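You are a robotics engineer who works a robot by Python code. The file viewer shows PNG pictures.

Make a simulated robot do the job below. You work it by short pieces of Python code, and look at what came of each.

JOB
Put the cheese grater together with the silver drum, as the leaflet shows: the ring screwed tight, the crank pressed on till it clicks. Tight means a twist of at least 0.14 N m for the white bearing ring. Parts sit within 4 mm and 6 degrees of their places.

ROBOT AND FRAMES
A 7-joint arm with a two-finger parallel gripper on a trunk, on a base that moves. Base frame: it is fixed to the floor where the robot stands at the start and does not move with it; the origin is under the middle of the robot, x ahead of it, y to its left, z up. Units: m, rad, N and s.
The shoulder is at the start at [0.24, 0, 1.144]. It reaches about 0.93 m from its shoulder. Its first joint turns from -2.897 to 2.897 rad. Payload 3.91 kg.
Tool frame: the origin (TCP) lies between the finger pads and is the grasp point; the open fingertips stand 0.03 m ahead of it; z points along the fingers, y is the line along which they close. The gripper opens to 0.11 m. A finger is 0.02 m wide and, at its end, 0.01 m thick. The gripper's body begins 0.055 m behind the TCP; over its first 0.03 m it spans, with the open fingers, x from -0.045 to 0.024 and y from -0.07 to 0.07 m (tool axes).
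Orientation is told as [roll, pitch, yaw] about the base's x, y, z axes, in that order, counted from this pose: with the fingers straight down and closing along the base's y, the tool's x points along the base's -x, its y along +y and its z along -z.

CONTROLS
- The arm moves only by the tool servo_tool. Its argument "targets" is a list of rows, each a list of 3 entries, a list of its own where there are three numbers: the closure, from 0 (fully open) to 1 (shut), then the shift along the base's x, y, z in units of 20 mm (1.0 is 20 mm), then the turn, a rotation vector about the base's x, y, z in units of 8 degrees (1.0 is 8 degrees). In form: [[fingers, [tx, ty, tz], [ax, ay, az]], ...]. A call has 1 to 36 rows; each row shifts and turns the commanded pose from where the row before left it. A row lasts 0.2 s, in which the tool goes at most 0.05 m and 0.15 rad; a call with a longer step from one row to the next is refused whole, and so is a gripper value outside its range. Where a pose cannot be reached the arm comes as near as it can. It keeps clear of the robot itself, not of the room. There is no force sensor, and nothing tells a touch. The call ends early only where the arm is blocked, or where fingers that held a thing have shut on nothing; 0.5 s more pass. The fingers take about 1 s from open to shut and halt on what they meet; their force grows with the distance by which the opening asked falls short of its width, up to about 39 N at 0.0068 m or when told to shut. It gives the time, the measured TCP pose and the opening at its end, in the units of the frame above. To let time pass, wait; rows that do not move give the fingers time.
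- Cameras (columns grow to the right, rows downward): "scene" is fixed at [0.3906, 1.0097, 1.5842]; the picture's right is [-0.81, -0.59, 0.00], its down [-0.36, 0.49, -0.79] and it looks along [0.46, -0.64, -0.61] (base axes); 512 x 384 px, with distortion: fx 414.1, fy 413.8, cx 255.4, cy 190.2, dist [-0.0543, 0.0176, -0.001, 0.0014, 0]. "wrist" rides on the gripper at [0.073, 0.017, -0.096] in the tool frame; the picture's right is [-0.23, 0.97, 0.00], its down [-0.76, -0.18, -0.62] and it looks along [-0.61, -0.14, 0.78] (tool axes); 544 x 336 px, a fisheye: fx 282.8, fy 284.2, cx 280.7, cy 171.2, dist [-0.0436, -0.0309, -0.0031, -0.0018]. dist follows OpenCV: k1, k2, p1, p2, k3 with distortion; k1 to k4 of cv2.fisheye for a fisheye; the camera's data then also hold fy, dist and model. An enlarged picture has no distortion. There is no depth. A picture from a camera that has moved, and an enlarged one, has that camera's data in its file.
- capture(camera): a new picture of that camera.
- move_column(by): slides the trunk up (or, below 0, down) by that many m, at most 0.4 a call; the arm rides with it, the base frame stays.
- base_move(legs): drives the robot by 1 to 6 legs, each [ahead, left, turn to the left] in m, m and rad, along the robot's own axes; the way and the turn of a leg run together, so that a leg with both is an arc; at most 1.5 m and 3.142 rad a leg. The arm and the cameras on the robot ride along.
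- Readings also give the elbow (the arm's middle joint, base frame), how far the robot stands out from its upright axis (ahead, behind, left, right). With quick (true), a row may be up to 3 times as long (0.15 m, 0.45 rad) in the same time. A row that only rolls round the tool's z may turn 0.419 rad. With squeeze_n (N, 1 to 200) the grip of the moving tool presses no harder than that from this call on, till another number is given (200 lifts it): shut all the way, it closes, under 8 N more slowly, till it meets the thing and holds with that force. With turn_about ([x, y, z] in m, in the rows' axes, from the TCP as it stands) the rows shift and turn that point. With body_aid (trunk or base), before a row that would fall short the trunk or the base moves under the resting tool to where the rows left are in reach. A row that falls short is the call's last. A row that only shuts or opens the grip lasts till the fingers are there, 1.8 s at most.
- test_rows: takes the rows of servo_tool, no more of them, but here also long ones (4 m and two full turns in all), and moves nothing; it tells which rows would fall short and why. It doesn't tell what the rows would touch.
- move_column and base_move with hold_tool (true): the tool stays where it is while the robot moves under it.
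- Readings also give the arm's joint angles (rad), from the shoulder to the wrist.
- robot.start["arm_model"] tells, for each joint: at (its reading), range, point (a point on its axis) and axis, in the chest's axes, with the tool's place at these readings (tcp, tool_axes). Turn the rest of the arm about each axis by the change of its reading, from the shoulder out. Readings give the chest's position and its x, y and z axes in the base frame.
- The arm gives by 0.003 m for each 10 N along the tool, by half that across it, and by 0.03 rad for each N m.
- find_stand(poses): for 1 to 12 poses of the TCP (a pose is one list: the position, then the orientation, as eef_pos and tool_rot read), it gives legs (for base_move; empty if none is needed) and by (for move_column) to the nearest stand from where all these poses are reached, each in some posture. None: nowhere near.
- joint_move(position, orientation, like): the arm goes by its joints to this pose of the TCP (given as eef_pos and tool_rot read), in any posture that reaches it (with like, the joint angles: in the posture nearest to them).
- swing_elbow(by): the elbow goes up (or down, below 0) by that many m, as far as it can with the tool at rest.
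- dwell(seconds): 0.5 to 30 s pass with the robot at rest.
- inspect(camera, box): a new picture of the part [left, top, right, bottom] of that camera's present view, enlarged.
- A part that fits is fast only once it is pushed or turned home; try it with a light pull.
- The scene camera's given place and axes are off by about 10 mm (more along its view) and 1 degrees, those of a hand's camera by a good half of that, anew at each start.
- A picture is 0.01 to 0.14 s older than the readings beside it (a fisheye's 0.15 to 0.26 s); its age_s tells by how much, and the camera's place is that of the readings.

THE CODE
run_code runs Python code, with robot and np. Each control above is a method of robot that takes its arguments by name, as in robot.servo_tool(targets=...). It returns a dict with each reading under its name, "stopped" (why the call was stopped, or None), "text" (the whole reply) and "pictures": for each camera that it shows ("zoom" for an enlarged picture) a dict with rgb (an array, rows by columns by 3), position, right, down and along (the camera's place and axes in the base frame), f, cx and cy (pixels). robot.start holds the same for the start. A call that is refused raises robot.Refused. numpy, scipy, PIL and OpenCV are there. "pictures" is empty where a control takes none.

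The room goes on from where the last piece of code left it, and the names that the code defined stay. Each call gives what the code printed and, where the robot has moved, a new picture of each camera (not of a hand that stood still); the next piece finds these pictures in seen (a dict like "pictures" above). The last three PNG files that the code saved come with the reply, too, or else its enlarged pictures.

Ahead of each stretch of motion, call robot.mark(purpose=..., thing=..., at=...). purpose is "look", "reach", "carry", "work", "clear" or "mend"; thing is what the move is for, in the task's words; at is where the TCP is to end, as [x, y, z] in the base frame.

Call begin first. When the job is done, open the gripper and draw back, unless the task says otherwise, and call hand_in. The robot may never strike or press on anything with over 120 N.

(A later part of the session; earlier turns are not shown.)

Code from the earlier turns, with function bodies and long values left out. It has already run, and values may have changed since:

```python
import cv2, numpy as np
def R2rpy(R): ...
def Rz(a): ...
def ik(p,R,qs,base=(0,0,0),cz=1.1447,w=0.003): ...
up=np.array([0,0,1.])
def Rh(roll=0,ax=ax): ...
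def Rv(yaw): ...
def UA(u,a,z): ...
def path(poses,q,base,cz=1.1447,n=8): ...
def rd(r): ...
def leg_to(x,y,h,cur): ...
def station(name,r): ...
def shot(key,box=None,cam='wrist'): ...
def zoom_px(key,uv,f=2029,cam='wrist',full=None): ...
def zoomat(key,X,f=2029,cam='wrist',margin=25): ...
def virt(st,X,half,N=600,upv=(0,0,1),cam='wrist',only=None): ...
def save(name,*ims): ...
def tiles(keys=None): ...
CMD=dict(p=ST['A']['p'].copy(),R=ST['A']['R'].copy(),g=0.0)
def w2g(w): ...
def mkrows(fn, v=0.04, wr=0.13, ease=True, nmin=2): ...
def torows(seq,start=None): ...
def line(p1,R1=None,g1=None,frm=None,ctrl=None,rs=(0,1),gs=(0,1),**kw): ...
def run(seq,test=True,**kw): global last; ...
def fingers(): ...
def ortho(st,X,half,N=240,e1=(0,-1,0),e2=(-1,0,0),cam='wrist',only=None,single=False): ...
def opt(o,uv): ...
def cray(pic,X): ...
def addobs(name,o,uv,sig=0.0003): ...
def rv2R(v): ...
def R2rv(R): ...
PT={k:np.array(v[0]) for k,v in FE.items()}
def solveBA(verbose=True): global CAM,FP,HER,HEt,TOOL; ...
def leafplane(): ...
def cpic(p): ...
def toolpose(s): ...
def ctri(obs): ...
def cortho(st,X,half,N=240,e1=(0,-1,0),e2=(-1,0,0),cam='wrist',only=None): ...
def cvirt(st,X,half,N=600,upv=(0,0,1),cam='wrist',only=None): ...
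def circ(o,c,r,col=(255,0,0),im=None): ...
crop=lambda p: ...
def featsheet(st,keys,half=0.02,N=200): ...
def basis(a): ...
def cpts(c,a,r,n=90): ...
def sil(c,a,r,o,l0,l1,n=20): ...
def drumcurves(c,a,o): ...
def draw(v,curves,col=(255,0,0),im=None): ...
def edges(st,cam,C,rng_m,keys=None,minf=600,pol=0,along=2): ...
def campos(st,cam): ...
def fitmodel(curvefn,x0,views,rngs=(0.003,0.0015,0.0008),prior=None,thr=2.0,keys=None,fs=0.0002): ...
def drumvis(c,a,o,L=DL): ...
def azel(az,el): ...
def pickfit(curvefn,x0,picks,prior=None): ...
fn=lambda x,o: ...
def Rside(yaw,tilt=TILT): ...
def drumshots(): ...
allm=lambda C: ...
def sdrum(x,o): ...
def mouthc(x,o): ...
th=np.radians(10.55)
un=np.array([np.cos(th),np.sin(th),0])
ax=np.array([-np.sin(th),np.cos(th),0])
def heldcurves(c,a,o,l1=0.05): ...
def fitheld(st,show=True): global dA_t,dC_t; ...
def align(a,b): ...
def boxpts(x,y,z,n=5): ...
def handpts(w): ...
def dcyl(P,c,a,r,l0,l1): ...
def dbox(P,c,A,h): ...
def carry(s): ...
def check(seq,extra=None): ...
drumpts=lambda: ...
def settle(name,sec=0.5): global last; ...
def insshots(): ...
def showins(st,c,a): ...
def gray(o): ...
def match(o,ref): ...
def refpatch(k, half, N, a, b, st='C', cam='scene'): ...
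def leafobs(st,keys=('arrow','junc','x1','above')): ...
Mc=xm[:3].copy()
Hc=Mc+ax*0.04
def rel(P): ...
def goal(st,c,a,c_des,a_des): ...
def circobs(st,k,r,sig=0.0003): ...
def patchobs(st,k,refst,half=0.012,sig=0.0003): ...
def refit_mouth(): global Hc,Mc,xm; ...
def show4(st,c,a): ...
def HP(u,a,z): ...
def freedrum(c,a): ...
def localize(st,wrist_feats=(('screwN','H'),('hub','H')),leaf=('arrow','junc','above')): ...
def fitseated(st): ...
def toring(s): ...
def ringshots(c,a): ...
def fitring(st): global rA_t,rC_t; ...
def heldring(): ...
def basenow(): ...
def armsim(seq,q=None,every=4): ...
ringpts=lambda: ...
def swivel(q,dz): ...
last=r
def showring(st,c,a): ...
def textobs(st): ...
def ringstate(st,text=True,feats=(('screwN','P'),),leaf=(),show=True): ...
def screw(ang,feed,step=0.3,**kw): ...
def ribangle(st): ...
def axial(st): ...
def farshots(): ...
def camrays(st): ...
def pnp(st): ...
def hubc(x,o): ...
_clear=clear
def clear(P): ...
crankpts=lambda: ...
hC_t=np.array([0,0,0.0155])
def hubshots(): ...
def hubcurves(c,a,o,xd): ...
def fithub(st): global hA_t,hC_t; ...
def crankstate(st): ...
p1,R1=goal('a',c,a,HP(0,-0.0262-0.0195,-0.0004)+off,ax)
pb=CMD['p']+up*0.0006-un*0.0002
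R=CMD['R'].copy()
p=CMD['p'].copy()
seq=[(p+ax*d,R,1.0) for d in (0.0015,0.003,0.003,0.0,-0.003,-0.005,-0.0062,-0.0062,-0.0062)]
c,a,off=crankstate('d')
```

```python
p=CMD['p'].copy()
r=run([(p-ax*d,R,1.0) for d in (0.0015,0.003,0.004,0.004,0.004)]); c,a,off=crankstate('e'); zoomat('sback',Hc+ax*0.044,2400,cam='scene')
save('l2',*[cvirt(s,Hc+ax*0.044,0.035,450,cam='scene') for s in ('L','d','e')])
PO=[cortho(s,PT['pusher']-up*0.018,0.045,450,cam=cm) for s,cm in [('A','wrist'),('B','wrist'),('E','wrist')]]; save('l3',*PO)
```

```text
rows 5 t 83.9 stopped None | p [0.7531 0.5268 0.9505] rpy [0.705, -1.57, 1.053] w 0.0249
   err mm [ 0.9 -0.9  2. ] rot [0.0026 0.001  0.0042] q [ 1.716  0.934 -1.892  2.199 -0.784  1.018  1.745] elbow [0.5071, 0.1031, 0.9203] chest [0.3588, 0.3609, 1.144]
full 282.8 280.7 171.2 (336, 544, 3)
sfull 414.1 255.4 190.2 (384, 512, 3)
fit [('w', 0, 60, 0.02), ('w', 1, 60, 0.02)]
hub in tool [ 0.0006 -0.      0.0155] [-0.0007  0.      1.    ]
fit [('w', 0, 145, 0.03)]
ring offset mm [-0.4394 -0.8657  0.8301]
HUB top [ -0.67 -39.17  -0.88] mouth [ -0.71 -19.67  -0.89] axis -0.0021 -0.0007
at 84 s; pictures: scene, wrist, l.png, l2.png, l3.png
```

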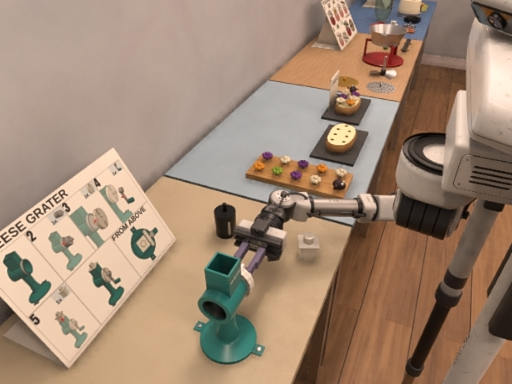

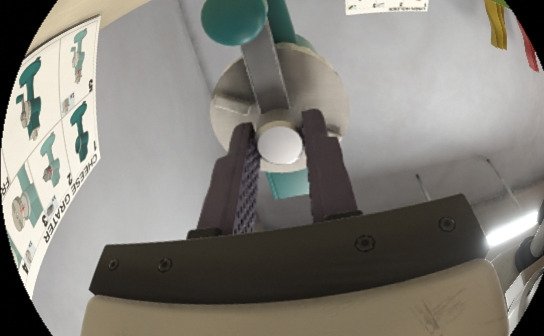

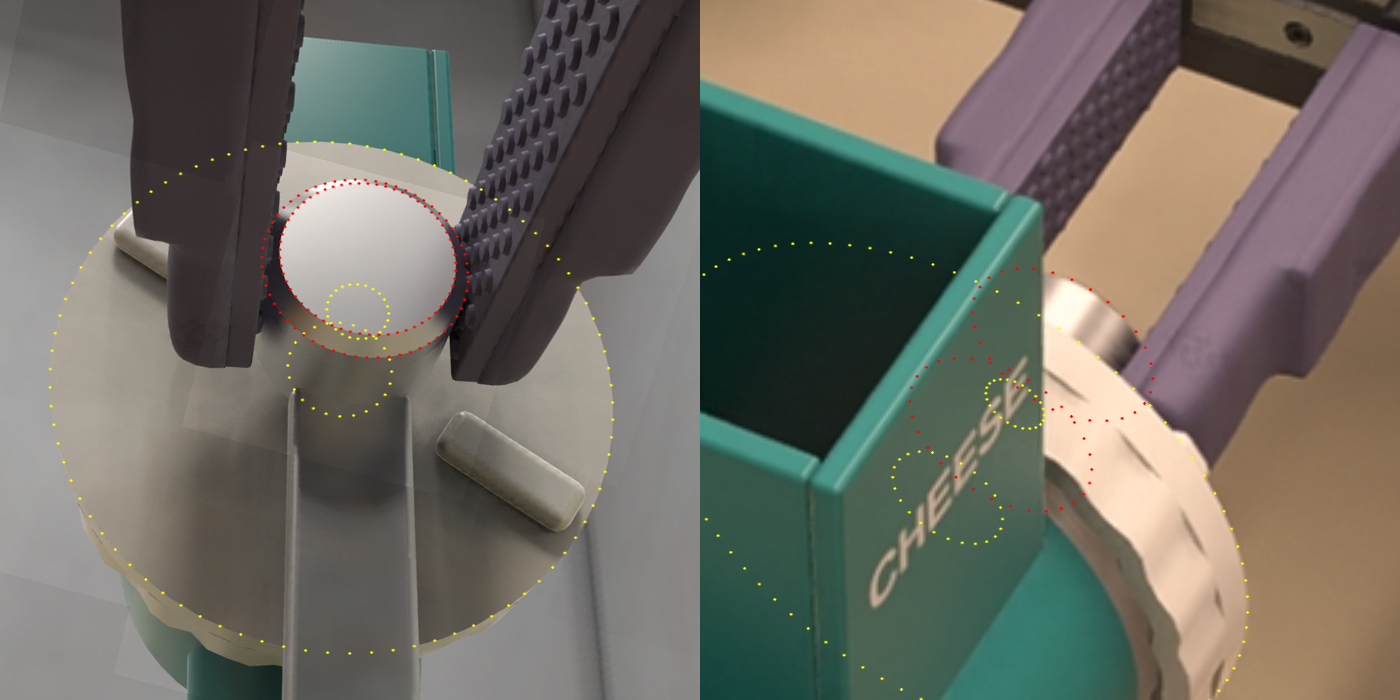

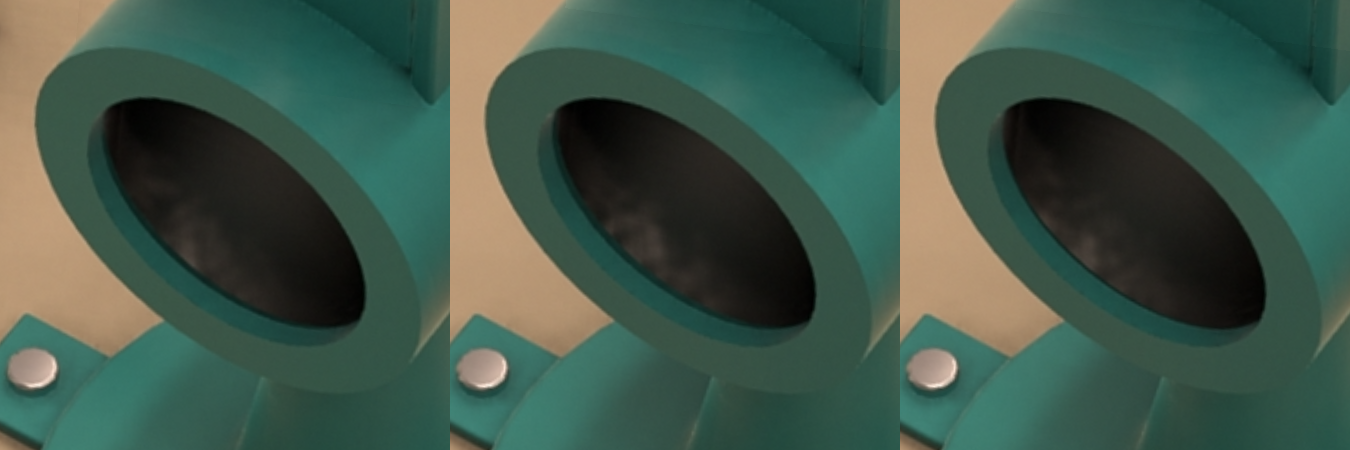

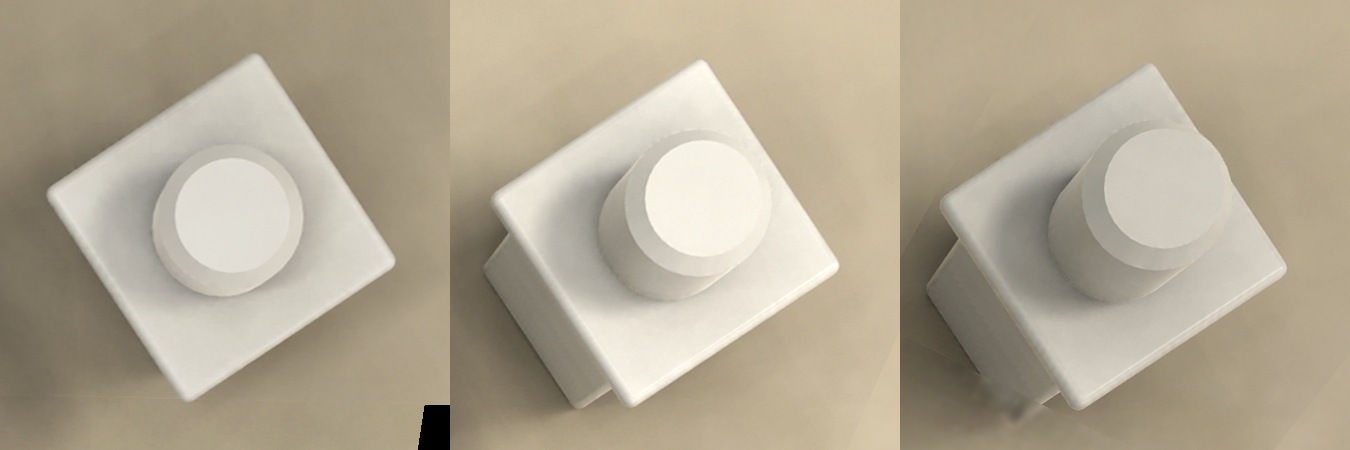

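```python
robot.mark(purpose='mend',thing='crank',at=[float(x) for x in HP(0,-0.047,0)])
seq=line(CMD['p']-ax*0.021+un*0.0006+up*0.0002,v=0.008); seq+=[seq[-1]]*2
r=run(seq); c,a,off=crankstate('f'); zoomat('sback',Hc+ax*0.044,2400,cam='scene')
def enh(v): return np.clip(255*(v['rgb']/255.)**0.55,0,255).astype(np.uint8)
save('l2',np.vstack([np.hstack([enh(cvirt(s,Hc+ax*0.04-up*0.02+un*0.01,0.016,350,cam='scene')) for s in ss]) for ss in (('L','M','c'),('d','e','f'))]))
```

```text
rows 6 t 85.2 stopped None | p [0.7576 0.5066 0.9497] rpy [0.878, -1.57, 0.88] w 0.0249
   err mm [ 1.  -0.6  1. ] rot [0.0026 0.0011 0.0042] q [ 1.744  0.949 -1.874  2.176 -0.747  1.066  1.724] elbow [0.4999, 0.0978, 0.9248] chest [0.3589, 0.361, 1.144]
full 282.8 280.7 171.2 (336, 544, 3)
sfull 414.1 255.4 190.2 (384, 512, 3)
fit [('w', 0, 60, 0.01), ('w', 1, 60, 0.03)]
hub in tool [ 0.0006 -0.      0.0155] [-0.0001 -0.0004  1.    ]
fit [('w', 0, 129, 0.03)]
ring offset mm [-0.0692 -1.2349  0.1375]
HUB top [ -0.21 -59.23  -0.21] mouth [ -0.22 -39.73  -0.23] axis -0.0006 -0.0007
at 85 s; pictures: scene, wrist, l.png, l2.png
```

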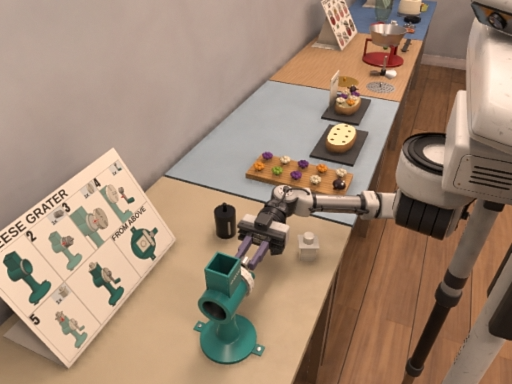

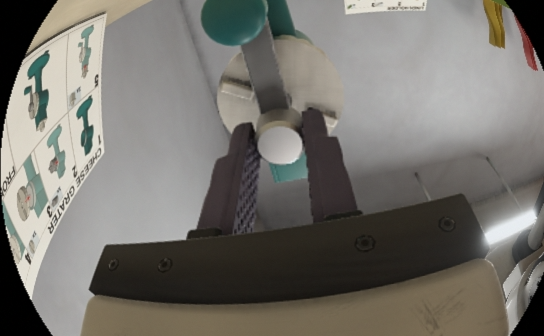

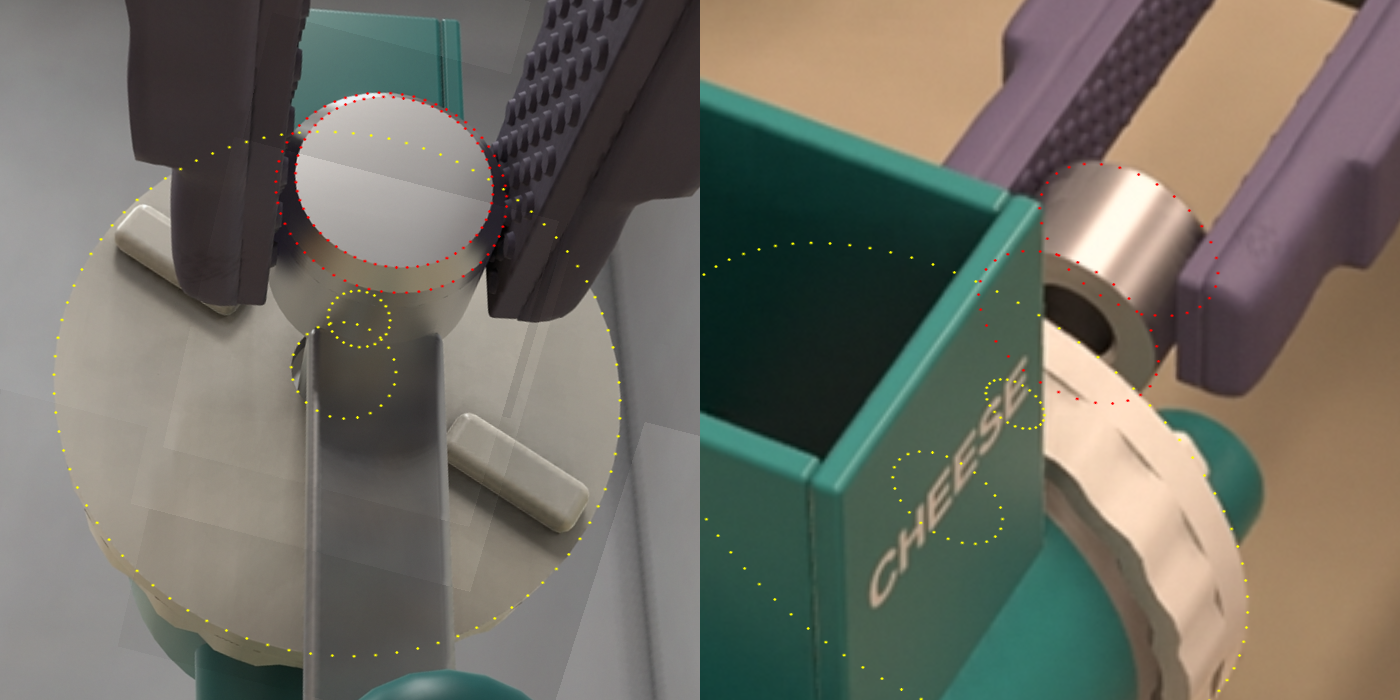

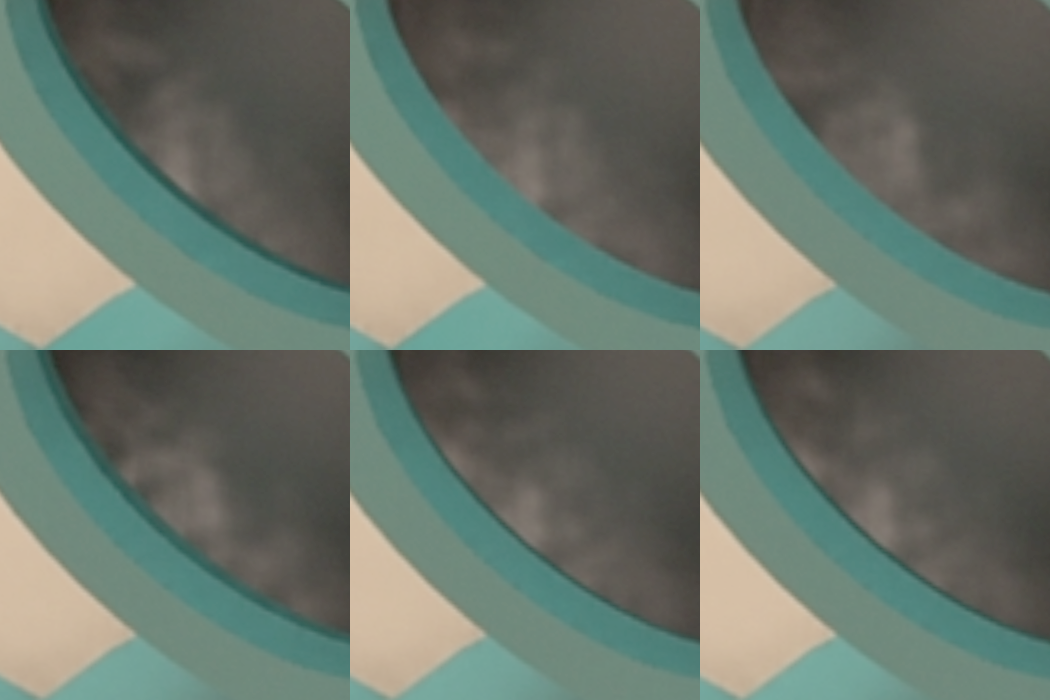

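```python
pf=CMD['p']+un*0.0002-up*0.0004   # command at which the hub top stands at -59.2 mm
robot.mark(purpose='work',thing='crank',at=[float(x) for x in HP(0,-0.046,0)])
seq=line(pf+ax*0.036,v=0.004); seq+=[seq[-1]]*2
r=run(seq); c,a,off=crankstate('g'); zoomat('sback',Hc+ax*0.044,2400,cam='scene')
```

```text
rows 13 t 87.9 stopped None | p [0.7526 0.5357 0.95  ] rpy [0.654, -1.566, 1.104] w 0.0249
   err mm [ 2.4 -6.9  1.7] rot [-0.001   0.0028  0.0042] q [ 1.695  0.932 -1.892  2.204 -0.794  0.993  1.754] elbow [0.5143, 0.1048, 0.9173] chest [0.3586, 0.3599, 1.1425]
full 282.8 280.7 171.2 (336, 544, 3)
sfull 414.1 255.4 190.2 (384, 512, 3)
fit [('w', 0, 60, 0.01), ('w', 1, 59, 0.02)]
hub in tool [ 0.0006 -0.      0.0155] [-0.0002 -0.0001  1.    ]
fit [('w', 0, 145, 0.03)]
ring offset mm [-0.4848  0.2051  0.9362]
HUB top [  0.6  -31.45  -0.59] mouth [  0.56 -11.95  -0.65] axis -0.0017 -0.0031
at 88 s; pictures: scene, wrist, l.png
```

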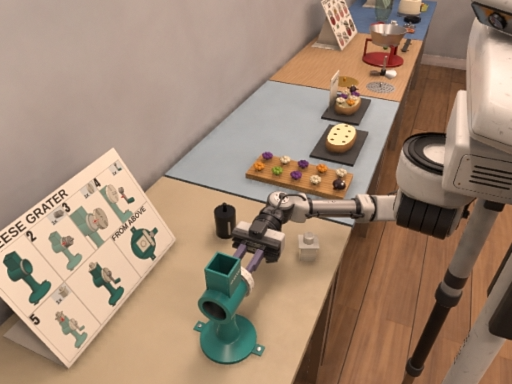

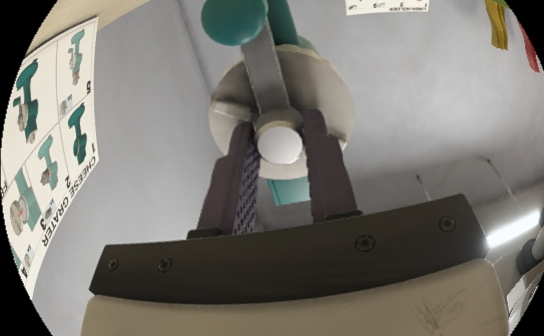

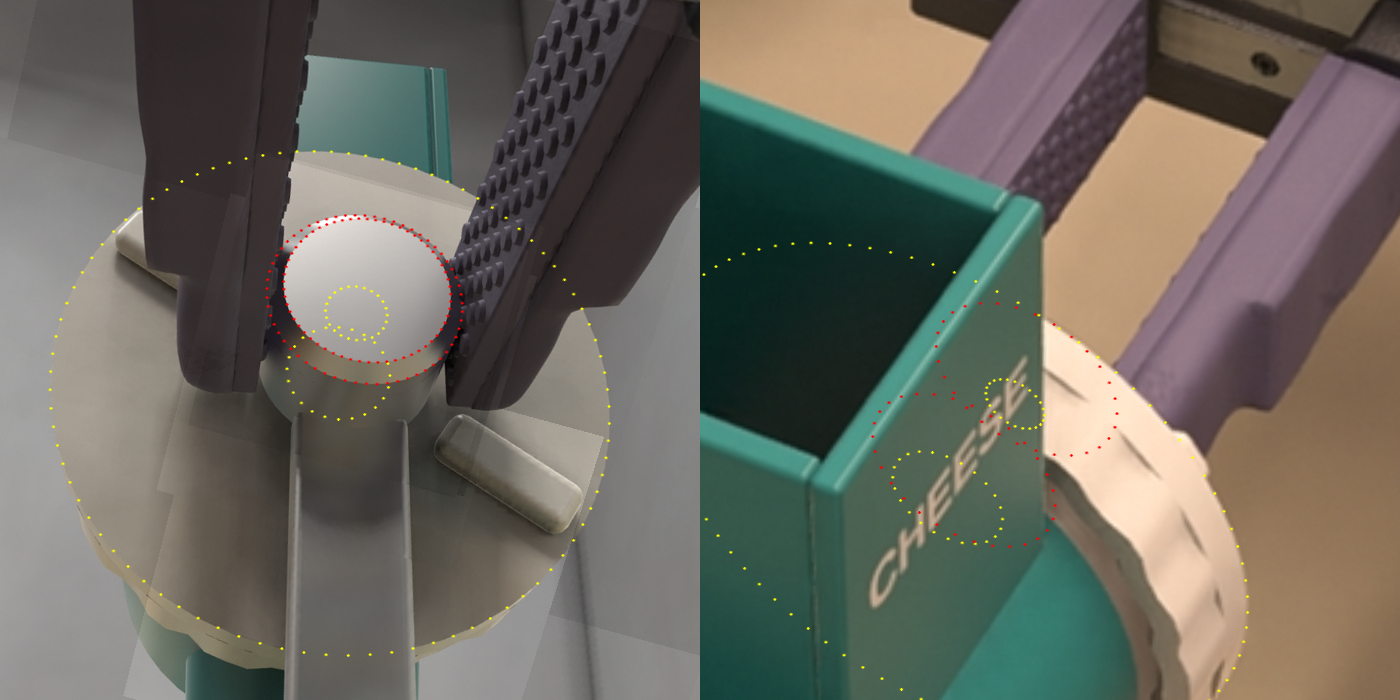

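```python
pn=pf+ax*0.028-un*0.0004
r=run([(pn+ax*0.004,R,1.0),(pn,R,1.0)])
r=run([(pn,R,1.0)]*3+[(pn-ax*d,R,1.0) for d in (0.0015,0.003,0.0045,0.0055,0.0055,0.0055)],squeeze_n=3)
hC_t=hC_t+np.array([0,0,0.0012])
c,a,off=crankstate('h'); zoomat('sback',Hc+ax*0.044,2400,cam='scene')
save('l2',np.hstack([enh(cvirt(s,Hc+ax*0.04-up*0.02+un*0.01,0.016,350,cam='scene')) for s in ('d','f','g','h')]))
```

```text
rows 2 t 88.5 stopped None | p [0.7525 0.5357 0.9499] rpy [0.74, -1.568, 1.013] w 0.0249
   err mm [1.2 1.  1.6] rot [ 0.0009  0.0021 -0.0008] q [ 1.698  0.934 -1.894  2.204 -0.791  0.995  1.751] elbow [0.513, 0.1037, 0.9216] chest [0.3566, 0.3604, 1.1435]
rows 9 t 90.4 stopped None | p [0.7523 0.5305 0.9498] rpy [0.562, -1.569, 1.193] w 0.0256
   err mm [0.  1.2 1.5] rot [0.0016 0.0013 0.0012] q [ 1.703  0.937 -1.89   2.201 -0.782  1.004  1.745] elbow [0.5096, 0.1019, 0.9192] chest [0.3566, 0.3604, 1.1435]
full 282.8 280.7 171.2 (336, 544, 3)
sfull 414.1 255.4 190.2 (384, 512, 3)
fit [('w', 0, 60, 0.01), ('w', 1, 60, 0.02)]
hub in tool [ 0.0009 -0.      0.0167] [ 0.0021 -0.0018  1.    ]
fit [('w', 0, 146, 0.03)]
ring offset mm [-0.2278 -0.6592  1.0307]
HUB top [  0.19 -33.74  -0.76] mouth [  0.22 -14.24  -0.84] axis 0.0016 -0.0042
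at 90 s; pictures: scene, wrist, l.png, l2.png
```

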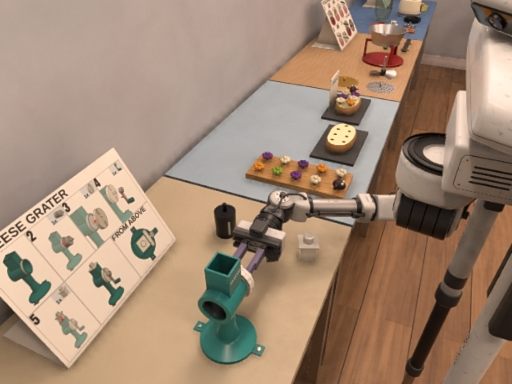

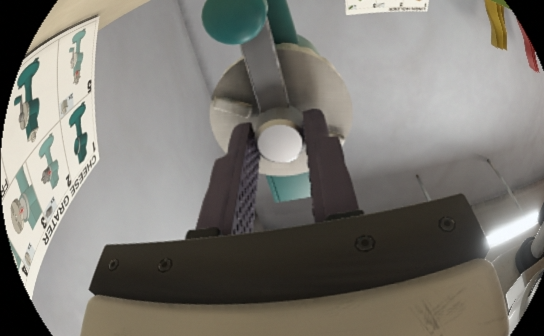

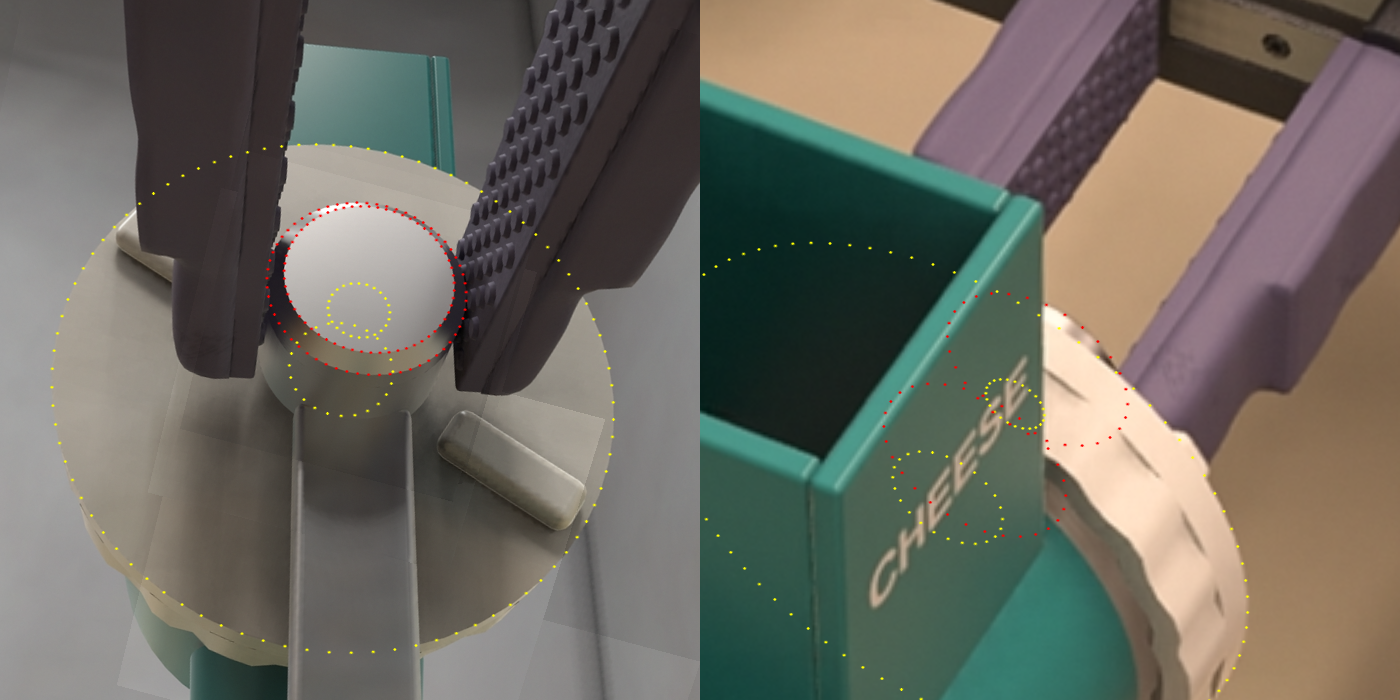

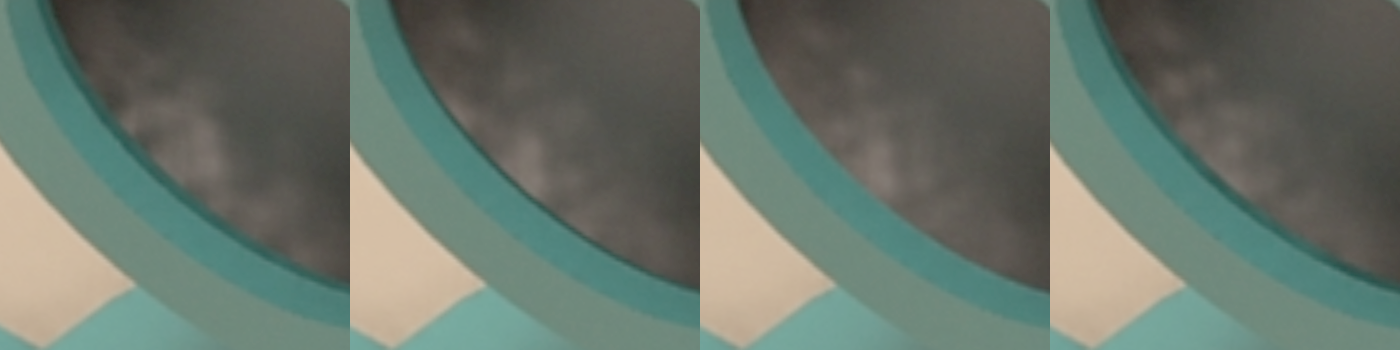

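```python
def sq(c,d1,d2,h,n=12,m=0.8):
    t=np.linspace(-h*m,h*m,n)[:,None]; return [c+d1*h+d2*t,c+d2*h+d1*t,c-d1*h+d2*t,c-d2*h+d1*t]
def pushc(x,o):
    c=x[:3]; d1=azel(x[3],0); d2=np.cross(up,d1); out=[allm(cpts(c,up,x[4],48))]
    nr=[d1,d2,-d1,-d2]
    for C,n in zip(sq(c-up*x[5],d1,d2,x[6]),nr): out.append((C,np.full(len(C),(o-C[0])@n<0)))
    for C,n in zip(sq(c-up*x[7],d1,d2,x[8]),nr): out.append((C,np.full(len(C),(o-C[0])@n/(o-C[0])[2]>0.2)))
    return out
xp=fitmodel(pushc,[*PT['pusher'],np.radians(33.7),0.011,0.019,0.0255,0.074,0.02],[(s,'wrist') for s in 'ABE']+[('E','scene')],rngs=(0.0015,0.001,0.0005),thr=0.5,prior=lambda x:[(x[2]-x[7]-0.7993)/0.0002]); print(xp,np.degrees(xp[3]),xp[4:]*1e3)
V=[cvirt(s,PT['pusher']-up*0.035,0.055,450) for s in 'DEF']
save('l',*[draw(v,[C for C,m in pushc(xp,v['position'])]) for v in V])
PK=xp[:3].copy(); paz=xp[3]; TP=np.radians(20)
Rpu=Rside(paz+np.pi/2,TP); Rho=Rside(th+np.pi/2,TP)
tipz=PK[2]-xp[5]+0.002+0.01*np.sin(TP); zc=(PK[2]-0.003+tipz)/2
gpp=np.array([PK[0],PK[1],zc])-Rpu[:,2]*(0.03-(zc-tipz)/np.cos(TP)); print(gpp)
def clear(P):
    d=_clear(P); d['ring']=dcyl(P,Mc,ax,0.042,-0.0115,0.009); d['crank']=min(dcyl(P,Mc,ax,0.013,-0.034,0),dcyl(P,Mc-up*0.065,ax,0.011,-0.06,-0.012)); 
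    d['pusher']=min(dcyl(P,PK,up,0.0145,-0.02,0),dbox(P,PK-up*0.046,[azel(paz,0),azel(paz+np.pi/2,0),up],(0.026,0.026,0.028))); return d
p0=CMD['p']+ax*0.004; g=w2g(0.045); pr=p0-ax*0.025
s1=[(p0-ax*0.008,R,g),(pr,R,g)]+line(gpp+up*0.028,Rpu,w2g(0.055),frm=(pr,R,g),ctrl=[pr-ax*0.03+up*0.04,gpp+up*0.12+ax*0.04],rs=(0,0.85),v=0.03,wr=0.13)
check(s1); q=armsim(s1,None,5)
s2=line(gpp,frm=s1[-1]); check(s2); q=armsim(s2,q,9)
pK_t=Rpu.T@(PK-gpp); HT=np.mean([PT[k] for k in ['hFR','hFL','hNL','hNR']],0); print('hopper top',HT,rel(HT))
over=HT+up*(0.074+0.015)-Rho@pK_t
s3=line(over,Rho,frm=(gpp,Rpu,1.0),ctrl=[gpp+up*0.24,over-ax*0.13+up*0.05,over+up*0.03],rs=(0.1,0.9),v=0.035)
q=armsim(s3,q,4); q=armsim(line(over-up*0.066,frm=s3[-1]),q,9)
```

```text
fit [('w', 0, 48, 0.12), ('w', 1, 12, 0.12), ('w', 3, 12, 0.05), ('w', 4, 12, 0.01), ('w', 0, 48, 0.05), ('w', 1, 12, 0.15), ('w', 3, 12, 0.01), ('w', 4, 12, 0.05), ('w', 6, 12, 0.02), ('w', 0, 48, 0.1), ('w', 1, 12, 0.37), ('w', 3, 12, 0.28), ('w', 4, 12, 0.13), ('w', 6, 7, 0.05), ('s', 6, 12, 0.0)]
[0.7167 0.3021 0.8736 0.5856 0.011  0.0234 0.0259 0.0732 0.0204] 33.55184155498726 [10.993  23.4167 25.9234 73.2226 20.4286]
[0.7209 0.2958 0.8838]
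clearance mm {'barrel': 27, 'hopper': 45, 'stem': 45, 'pusher': 15, 'black': 90, 'leaf': 227, 'table': 44, 'ring': 15, 'crank': 9} rows 15
0 [ 1.71  0.94 -1.89  2.19 -0.78  1.02  1.74] 0.0 elbow [0.507 0.1   0.922]
5 [ 1.66  1.25 -1.68  2.25 -0.83  1.16  1.84] 0.0 elbow [0.529 0.048 1.025]
10 [ 1.75  1.56 -1.58  2.34 -1.03  1.39  1.79] 0.0 elbow [0.5   0.022 1.14 ]
14 [ 1.82  1.61 -1.71  2.36 -1.29  1.4   1.68] 0.0 elbow [0.474 0.02  1.152]
forearm clearance {'barrel': 212, 'hopper': 228, 'stem': 224, 'pusher': 22, 'black': 91, 'leaf': 263, 'table': 82, 'ring': 200, 'crank': 159}
clearance mm {'barrel': 227, 'hopper': 243, 'stem': 228, 'pusher': 1, 'black': 130, 'leaf': 305, 'table': 52, 'ring': 216, 'crank': 177} rows 2
0 [ 1.82  1.59 -1.75  2.35 -1.33  1.38  1.68] 0.0 elbow [0.476 0.02  1.145]
1 [ 1.81  1.57 -1.79  2.35 -1.37  1.37  1.68] 0.0 elbow [0.477 0.02  1.138]
forearm clearance {'barrel': 305, 'hopper': 310, 'stem': 331, 'pusher': 162, 'black': 209, 'leaf': 385, 'table': 226, 'ring': 292, 'crank': 281}
hopper top [0.736  0.6202 1.0336] [-0.13 39.81 84.65]
0 [ 1.82  1.59 -1.74  2.36 -1.32  1.39  1.68] 0.0 elbow [0.476 0.02  1.146]
4 [ 1.76  1.75 -1.37  2.37 -0.97  1.48  1.85] 0.0 elbow [0.496 0.029 1.216]
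8 [ 1.54  1.96 -1.16  2.3  -0.73  1.39  2.19] 0.0 elbow [0.565 0.071 1.294]
12 [ 1.18  2.16 -1.19  2.21 -0.7   1.18  2.59] 0.0 elbow [0.645 0.158 1.356]
14 [ 1.03  2.16 -1.26  2.22 -0.81  1.1   2.8 ] 0.0 elbow [0.679 0.19  1.354]
forearm clearance {'barrel': 293, 'hopper': 246, 'stem': 330, 'pusher': 179, 'black': 221, 'leaf': 393, 'table': 244, 'ring': 286, 'crank': 287}
0 [ 1.02  2.16 -1.3   2.24 -0.84  1.06  2.81] 0.0 elbow [0.682 0.191 1.351]
2 [ 0.98  2.14 -1.43  2.31 -0.94  0.95  2.84] 0.0 elbow [0.694 0.196 1.342]
forearm clearance {'barrel': 227, 'hopper': 182, 'stem': 265, 'pusher': 378, 'black': 381, 'leaf': 400, 'table': 409, 'ring': 220, 'crank': 248}
at 90 s; pictures: l.png
```

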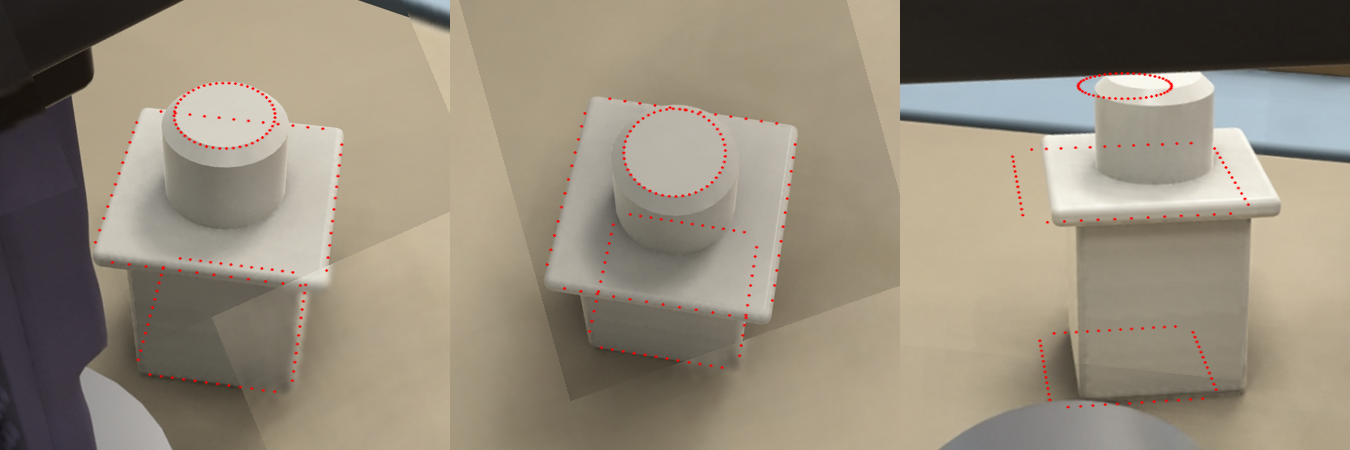

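```python
zoomat('spush',PK-up*0.03,2400,cam='scene'); zoomat('sblack',PT['bpin']-up*0.04,2400,cam='scene')
v=cvirt('h',PK-up*0.035,0.055,500,cam='scene'); v2=cvirt('h',PT['bpin']-up*0.04,0.06,500,cam='scene')
save('l',draw(v,[C for C,m in pushc(xp,v['position'])]),draw(v2,[cpts(PT['bpin']-up*0.0272,up,0.03),cpts(PT['bpin'],up,0.004,16)]))
```

```text
at 90 s; pictures: l.png
```

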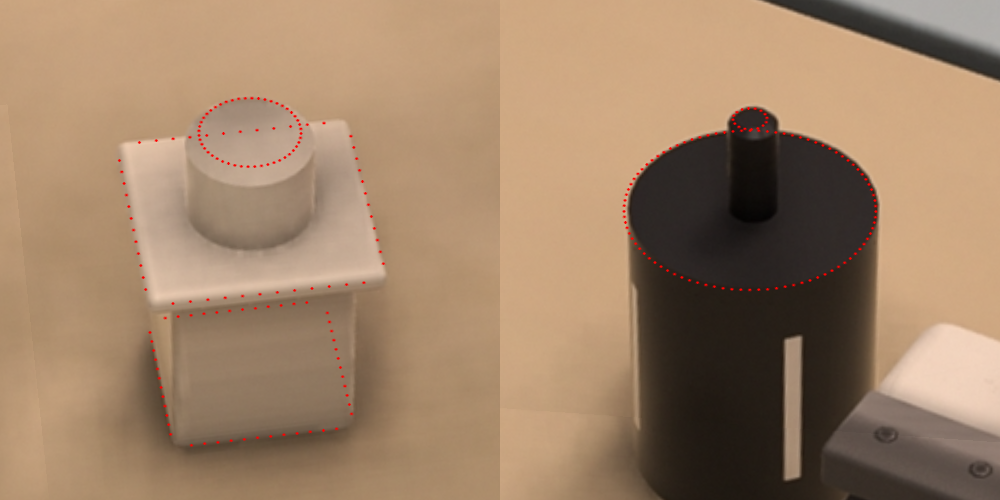

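```python
gpp=gpp+up*0.001
p0=CMD['p']+ax*0.0045; g=w2g(0.045); pr=p0-ax*0.025
robot.mark(purpose='work',thing='crank',at=[float(x) for x in p0])
r=run([(p0-ax*0.002,R,1.0),(p0,R,1.0),(p0,R,1.0),(p0,R,g)])
robot.mark(purpose='reach',thing='pusher',at=[float(x) for x in gpp])
s1=[(p0-ax*0.008,R,g),(pr,R,g)]+line(gpp+up*0.028,Rpu,w2g(0.055),frm=(pr,R,g),ctrl=[pr-ax*0.03+up*0.05,gpp+up*0.13+ax*0.04],rs=(0,0.85),v=0.028,wr=0.13); s1+=[s1[-1]]*2
check(s1[2:-6])
r=run(s1,squeeze_n=25); station('i',r); shot('full'); shot('sfull',cam='scene')
def pushshots(c):
    zoomat('pk',c-up*0.003,1800); zoomat('pf',c-up*0.025,900); zoomat('pb',c-up*0.06-ax*0.02,1400)
pushshots(PK)
def knobc(c,a): return [allm(cpts(c,a,0.011,48)),allm(cpts(c+a*0.003,a,0.014,60))]
x=fitmodel(lambda x,o:knobc(x,-up),PK,[('i','wrist')],rngs=(0.0015,0.0008,0.0004),thr=0.5); print(x)
tp,tR=toolpose('i'); v=cvirt('i',PK-up*0.025,0.055,700); save('l',draw(v,[C for C,m in knobc(x,-up)+pushc(np.r_[x,xp[3:]],v['position'])]))
```

```text
rows 4 t 91.7 stopped None | p [0.7521 0.5337 0.9499] rpy [0.466, -1.568, 1.292] w 0.0447
   err mm [0.7 0.  1.6] rot [0.0006 0.0014 0.0042] q [ 1.696  0.935 -1.892  2.203 -0.787  0.993  1.747] elbow [0.5135, 0.1001, 0.9194] chest [0.3566, 0.3601, 1.1435]
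clearance mm {'barrel': 46, 'hopper': 63, 'stem': 65, 'pusher': 33, 'black': 94, 'leaf': 232, 'table': 54, 'ring': 35, 'crank': 16} rows 9
rows 17 t 95.3 stopped None | p [0.7207 0.2968 0.9157] rpy [-0.004, -0.346, 2.161] w 0.0547
   err mm [-0.2  1.   2.9] rot [-0.0005 -0.0048  0.0033] q [ 1.833  1.583 -1.695  2.368 -1.306  1.424  1.688] elbow [0.4721, 0.0216, 1.1438] chest [0.3591, 0.3616, 1.1462]
full 282.8 280.7 171.2 (336, 544, 3)
sfull 414.1 255.4 190.2 (384, 512, 3)
fit [('w', 0, 48, 0.04), ('w', 1, 60, 0.03)]
[0.7165 0.3025 0.8757]
at 95 s; pictures: scene, wrist, l.png
```

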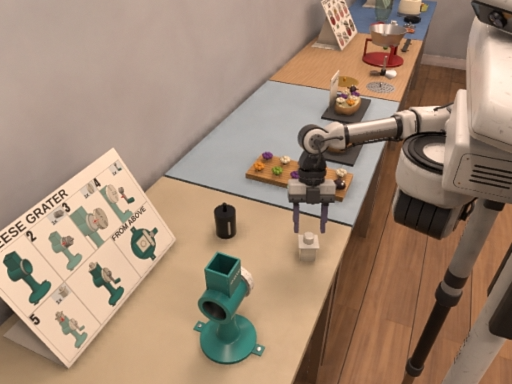

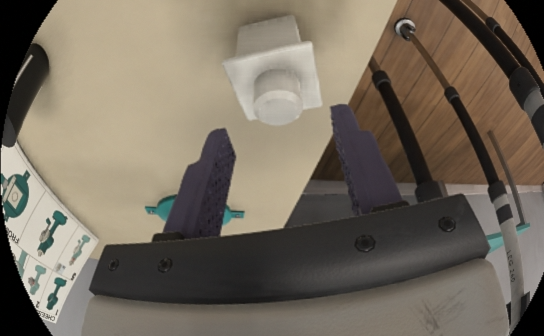

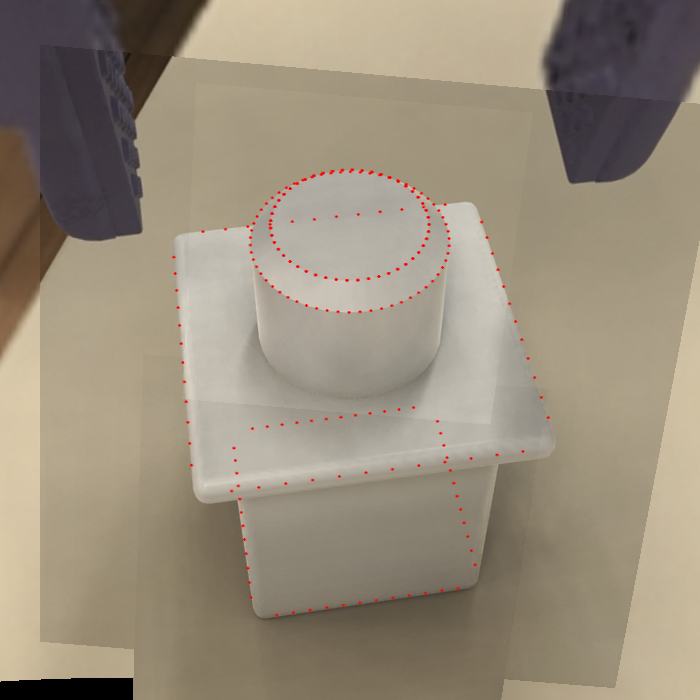

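```python
p1=CMD['p']+(gpp-PK+x)-tp
seq=line(p1,None,w2g(0.042),v=0.012)+[(p1,CMD['R'],w2g(0.042)),(p1,CMD['R'],1.0),(p1,CMD['R'],1.0)]
r=run(seq,squeeze_n=25)
if r and 0.024<r['grip_width']<0.030:
    robot.mark(purpose='carry',thing='pusher',at=[float(v) for v in HT+up*0.028-Rho@pK_t])
    r=run(line(p1+up*0.02,v=0.01))
station('j',r); shot('full')
pK_t=Rpu.T@(PK-gpp); pR_t=tR.T@Rz(paz)     # pusher frame in the tool
BH=0.0205; FH=0.026
def pushcurves(c,Rm,o):
    d1,d2,d3=Rm.T; out=knobc(c,-d3); rr=0.0015
    # rounded edges as thin cylinders: flange rim and the body's upright and lower edges
    def edge(P0,dirv,L,outward,n=14,r=rr):
        S=sil(P0,dirv,r,o,-L,L,n); return S[int((S[1][0]-S[0][0])@outward>0)]
    for nrm,dv in [(d1,d2),(-d1,d2),(d2,d1)]:
        C=edge(c-d3*0.0235+nrm*(FH-rr),dv,0.021,nrm); out.append((C,np.abs((C-c)@dv)>(0.016 if nrm@d2>0.5 else -1)))
    for sg in (1,-1):
        out.append(allm(edge(c-d3*0.058+(sg*d1-d2)*(BH-rr),d3,0.012,sg*d1)))
    out.append(allm(edge(c-d3*(0.074-rr)-d2*(BH-rr),d1,0.016,-d3)))
    return out
def fitpush(st):
    global pK_t,pR_t
    tp,tR=toolpose(st)
    x=fitmodel(lambda x,o:pushcurves(tp+tR@x[:3],tR@pR_t@rv2R(x[3:]),o),[*pK_t,0,0,0],[(st,'wrist')],rngs=(0.0012,0.0007,0.0004),thr=0.5,fs=0.0001,prior=lambda x:x[3:]/0.02)
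    pK_t=x[:3]; pR_t=pR_t@rv2R(x[3:]); Rm=tR@pR_t; print('pusher in tool',pK_t,'turned',x[3:],'up',Rm[:,2],'az',np.degrees(np.arctan2(Rm[1,0],Rm[0,0])))
    return tp+tR@pK_t,Rm
tp,tR=toolpose('j'); pushshots(tp+tR@pK_t); c,Rm=fitpush('j')
v=cvirt('j',c-up*0.025,0.045,800); save('l',draw(v,[C[m] for C,m in pushcurves(c,Rm,v['position'])]))
```

```text
rows 7 t 97.6 stopped None | p [0.7219 0.295  0.8865] rpy [-0.002, -0.351, 2.158] w 0.0268
   err mm [0.8 0.1 1.7] rot [ 0.0027 -0.0005  0.0009] q [ 1.826  1.555 -1.773  2.349 -1.375  1.391  1.672] elbow [0.4759, 0.0203, 1.1359] chest [0.3592, 0.3616, 1.1462]
rows 4 t 98.8 stopped None | p [0.7219 0.2954 0.9074] rpy [-0.002, -0.351, 2.158] w 0.0268
   err mm [0.8 0.5 2.6] rot [ 0.0027 -0.0005  0.0009] q [ 1.827  1.58  -1.721  2.358 -1.323  1.41   1.679] elbow [0.4727, 0.0189, 1.1417] chest [0.3592, 0.3616, 1.1462]
full 282.8 280.7 171.2 (336, 544, 3)
fit [('w', 0, 48, 0.03), ('w', 1, 58, 0.06), ('w', 2, 12, 0.21), ('w', 3, 14, 0.1), ('w', 4, 4, 0.21), ('w', 5, 5, 0.32), ('w', 6, 14, 0.03), ('w', 7, 14, 0.04)]
pusher in tool [-0.004  -0.0001  0.0147] turned [-0.0084 -0.0007  0.0069] up [-0.0022  0.0043  1.    ] az 33.89822321099102
at 99 s; pictures: scene, wrist, l.png
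```

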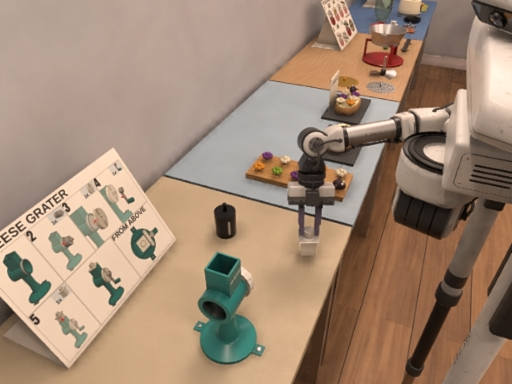

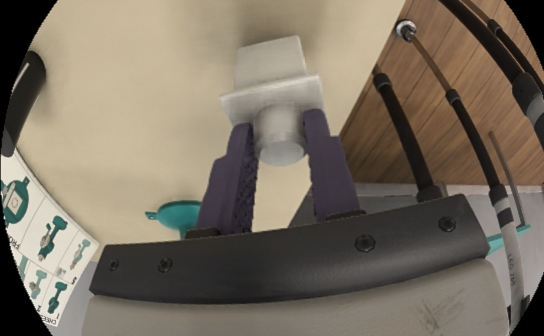

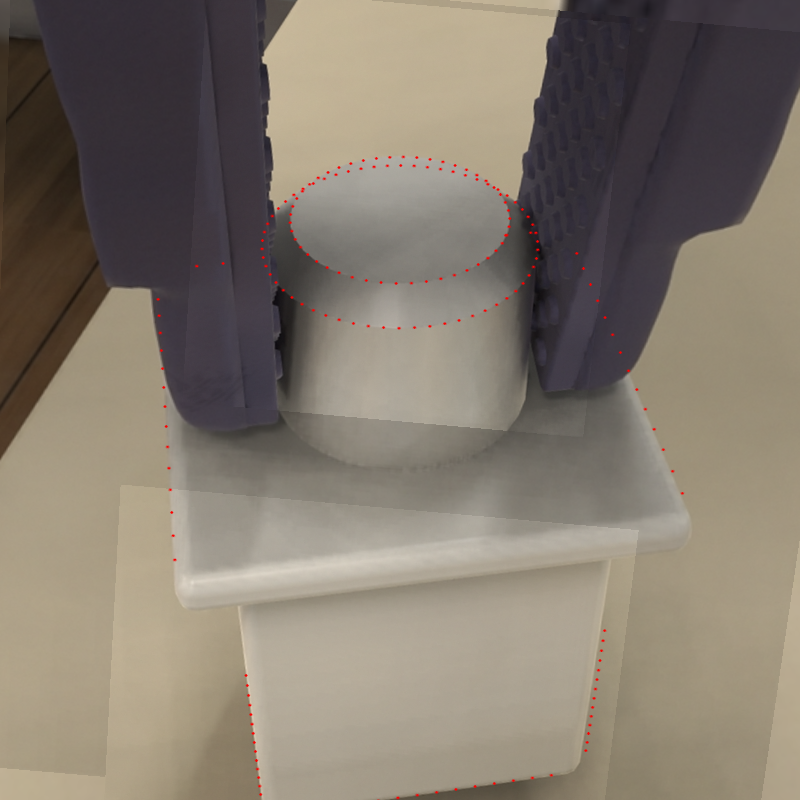

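```python
def pushcurves(c,Rm,o,S=None):
    BH,FH,L,rr=PS if S is None else S
    d1,d2,d3=Rm.T; out=knobc(c,-d3)
    def edge(P0,dirv,L,outward,n=14,r=rr):
        S=sil(P0,dirv,r,o,-L,L,n); return S[int((S[1][0]-S[0][0])@outward>0)]
    for nrm in (d1,-d1): out.append(allm(edge(c-d3*0.0235+nrm*(FH-rr)-d2*0.012,d2,0.01,nrm)))
    for sg in (1,-1): out.append(allm(edge(c-d3*0.058+(sg*d1-d2)*(BH-rr),d3,0.012,sg*d1)))
    out.append(allm(edge(c-d3*(L-rr)-d2*(BH-rr),d1,0.016,-d3)))
    return out
xi=fitmodel(lambda x,o:pushcurves(x[:3],Rz(x[3]),o,(x[4],x[5],x[6],0.0015)),[*x,paz,0.020,0.026,0.074],[('i','wrist')],rngs=(0.0008,0.0005,0.0003),thr=0.5,fs=0.0001); print(xi,np.degrees(xi[3]),xi[4:]*1e3)
PS=(*xi[4:7],0.0015); pR_t=toolpose('j')[1].T@Rz(paz)
c,Rm=fitpush('j')
Rho=Rz(th)@pR_t.T; over=HT+up*(0.074+0.012)-Rho@pK_t
s3=line(over,Rho,ctrl=[CMD['p']+up*0.22,over-ax*0.13+up*0.05,over+up*0.03],rs=(0.1,0.85),v=0.03); s3+=[s3[-1]]*3
pushpts=pK_t+boxpts((-0.026,0.026),(-0.026,0.026),(-0.074,-0.022),3)@pR_t.T
check(s3[2:],pushpts); armsim(s3,None,10)
r=run(s3)
def hopc(x,o):
    # inner rim (near side) and the outer upright edges of the hopper
    c=HT+x[:3]; d1=azel(th+x[3],0); d2=np.cross(up,d1); return [allm(C) for C in sq(c,d1,d2,0.021,12,1)+sq(c,d1,d2,0.025,12,1)]
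def pushstate(st):
    station(st,last); shot('full'); shot('sfull',cam='scene'); tp,tR=toolpose(st); pushshots(tp+tR@pK_t)
    for i,(u_,a_) in enumerate([(-0.02,-0.02),(0.02,-0.02),(0,-0.025)]): zoomat('hp%d'%i,HT+un*u_+ax*a_,2029)
    ringshots(HP(0,-0.0064,0),ax); zoomat('sh',HT+up*0.025,2400,cam='scene')
    return fitpush(st)
c,Rm=pushstate('k')
def showpush(st,c,Rm,off=np.zeros(3)):
    V=[cvirt(st,HT+up*0.01,0.045,750),cvirt(st,HT+up*0.02,0.05,650,cam='scene')]; bot=lambda c:sq(c-Rm[:,2]*PS[2],Rm[:,0],Rm[:,1],PS[0],12,1)
    save('l',draw(V[0],[C for C,m in pushcurves(c,Rm,V[0]['position'])],im=draw(V[0],[C for C,m in hopc(np.r_[off,0],0)],(255,255,0))),draw(V[1],bot(c-off),im=draw(V[1],[C for C,m in hopc(np.zeros(4),0)],(255,255,0))))
showpush('k',c,Rm); print('bottom',rel(c-Rm[:,2]*PS[2])-rel(HT))
```

```text
fit [('w', 0, 48, 0.03), ('w', 1, 60, 0.02), ('w', 2, 14, 0.03), ('w', 3, 14, 0.03), ('w', 4, 14, 0.03), ('w', 5, 14, 0.02), ('w', 6, 14, 0.0)]
[0.7165 0.3026 0.8757 0.5844 0.0203 0.0259 0.0752] 33.48262988658718 [20.3116 25.883  75.224 ]
fit [('w', 0, 48, 0.03), ('w', 1, 60, 0.09), ('w', 2, 14, 0.05), ('w', 3, 14, 0.08), ('w', 4, 14, 0.01), ('w', 5, 14, 0.02), ('w', 6, 14, 0.01)]
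pusher in tool [-0.004  -0.0001  0.0146] turned [ 0.003   0.0005 -0.003 ] up [ 0.002  -0.0022  1.    ] az 33.38241452074812
clearance mm {'barrel': 61, 'hopper': 12, 'stem': 97, 'pusher': 18, 'black': 170, 'leaf': 323, 'table': 91, 'ring': 55, 'crank': 85} rows 18
0 [ 1.83  1.59 -1.69  2.37 -1.29  1.42  1.68] 0.0 elbow [0.472 0.021 1.15 ]
10 [ 1.48  2.01 -1.14  2.29 -0.71  1.35  2.27] 0.0 elbow [0.581 0.085 1.311]
19 [ 1.04  2.16 -1.26  2.23 -0.81  1.09  2.8 ] 0.0 elbow [0.68  0.19  1.356]
forearm clearance {'barrel': 292, 'hopper': 246, 'stem': 330, 'pusher': 197, 'black': 234, 'leaf': 402, 'table': 262, 'ring': 285, 'crank': 295}
rows 20 t 102.9 stopped None | p [0.737  0.6106 1.1342] rpy [-0.005, -0.343, 1.764] w 0.0268
   err mm [-0.5 -1.   2.2] rot [-0.0034 -0.003   0.0021] q [ 0.988  2.042 -1.211  2.227 -0.908  1.208  2.889] elbow [0.7035, 0.1822, 1.3158] chest [0.3585, 0.3619, 1.1423]
full 282.8 280.7 171.2 (336, 544, 3)
sfull 414.1 255.4 190.2 (384, 512, 3)
fit [('w', 0, 48, 0.02), ('w', 1, 59, 0.05), ('w', 2, 14, 0.08), ('w', 3, 14, 0.03), ('w', 4, 14, 0.04), ('w', 5, 14, 0.01), ('w', 6, 14, 0.02)]
pusher in tool [-0.004  -0.0001  0.0147] turned [-0.0003 -0.0003  0.0002] up [-0.0035  0.0027  1.    ] az 10.704745812952762
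bottom [-0.67 -0.61 12.59]
at 103 s; pictures: scene, wrist, l.png
```

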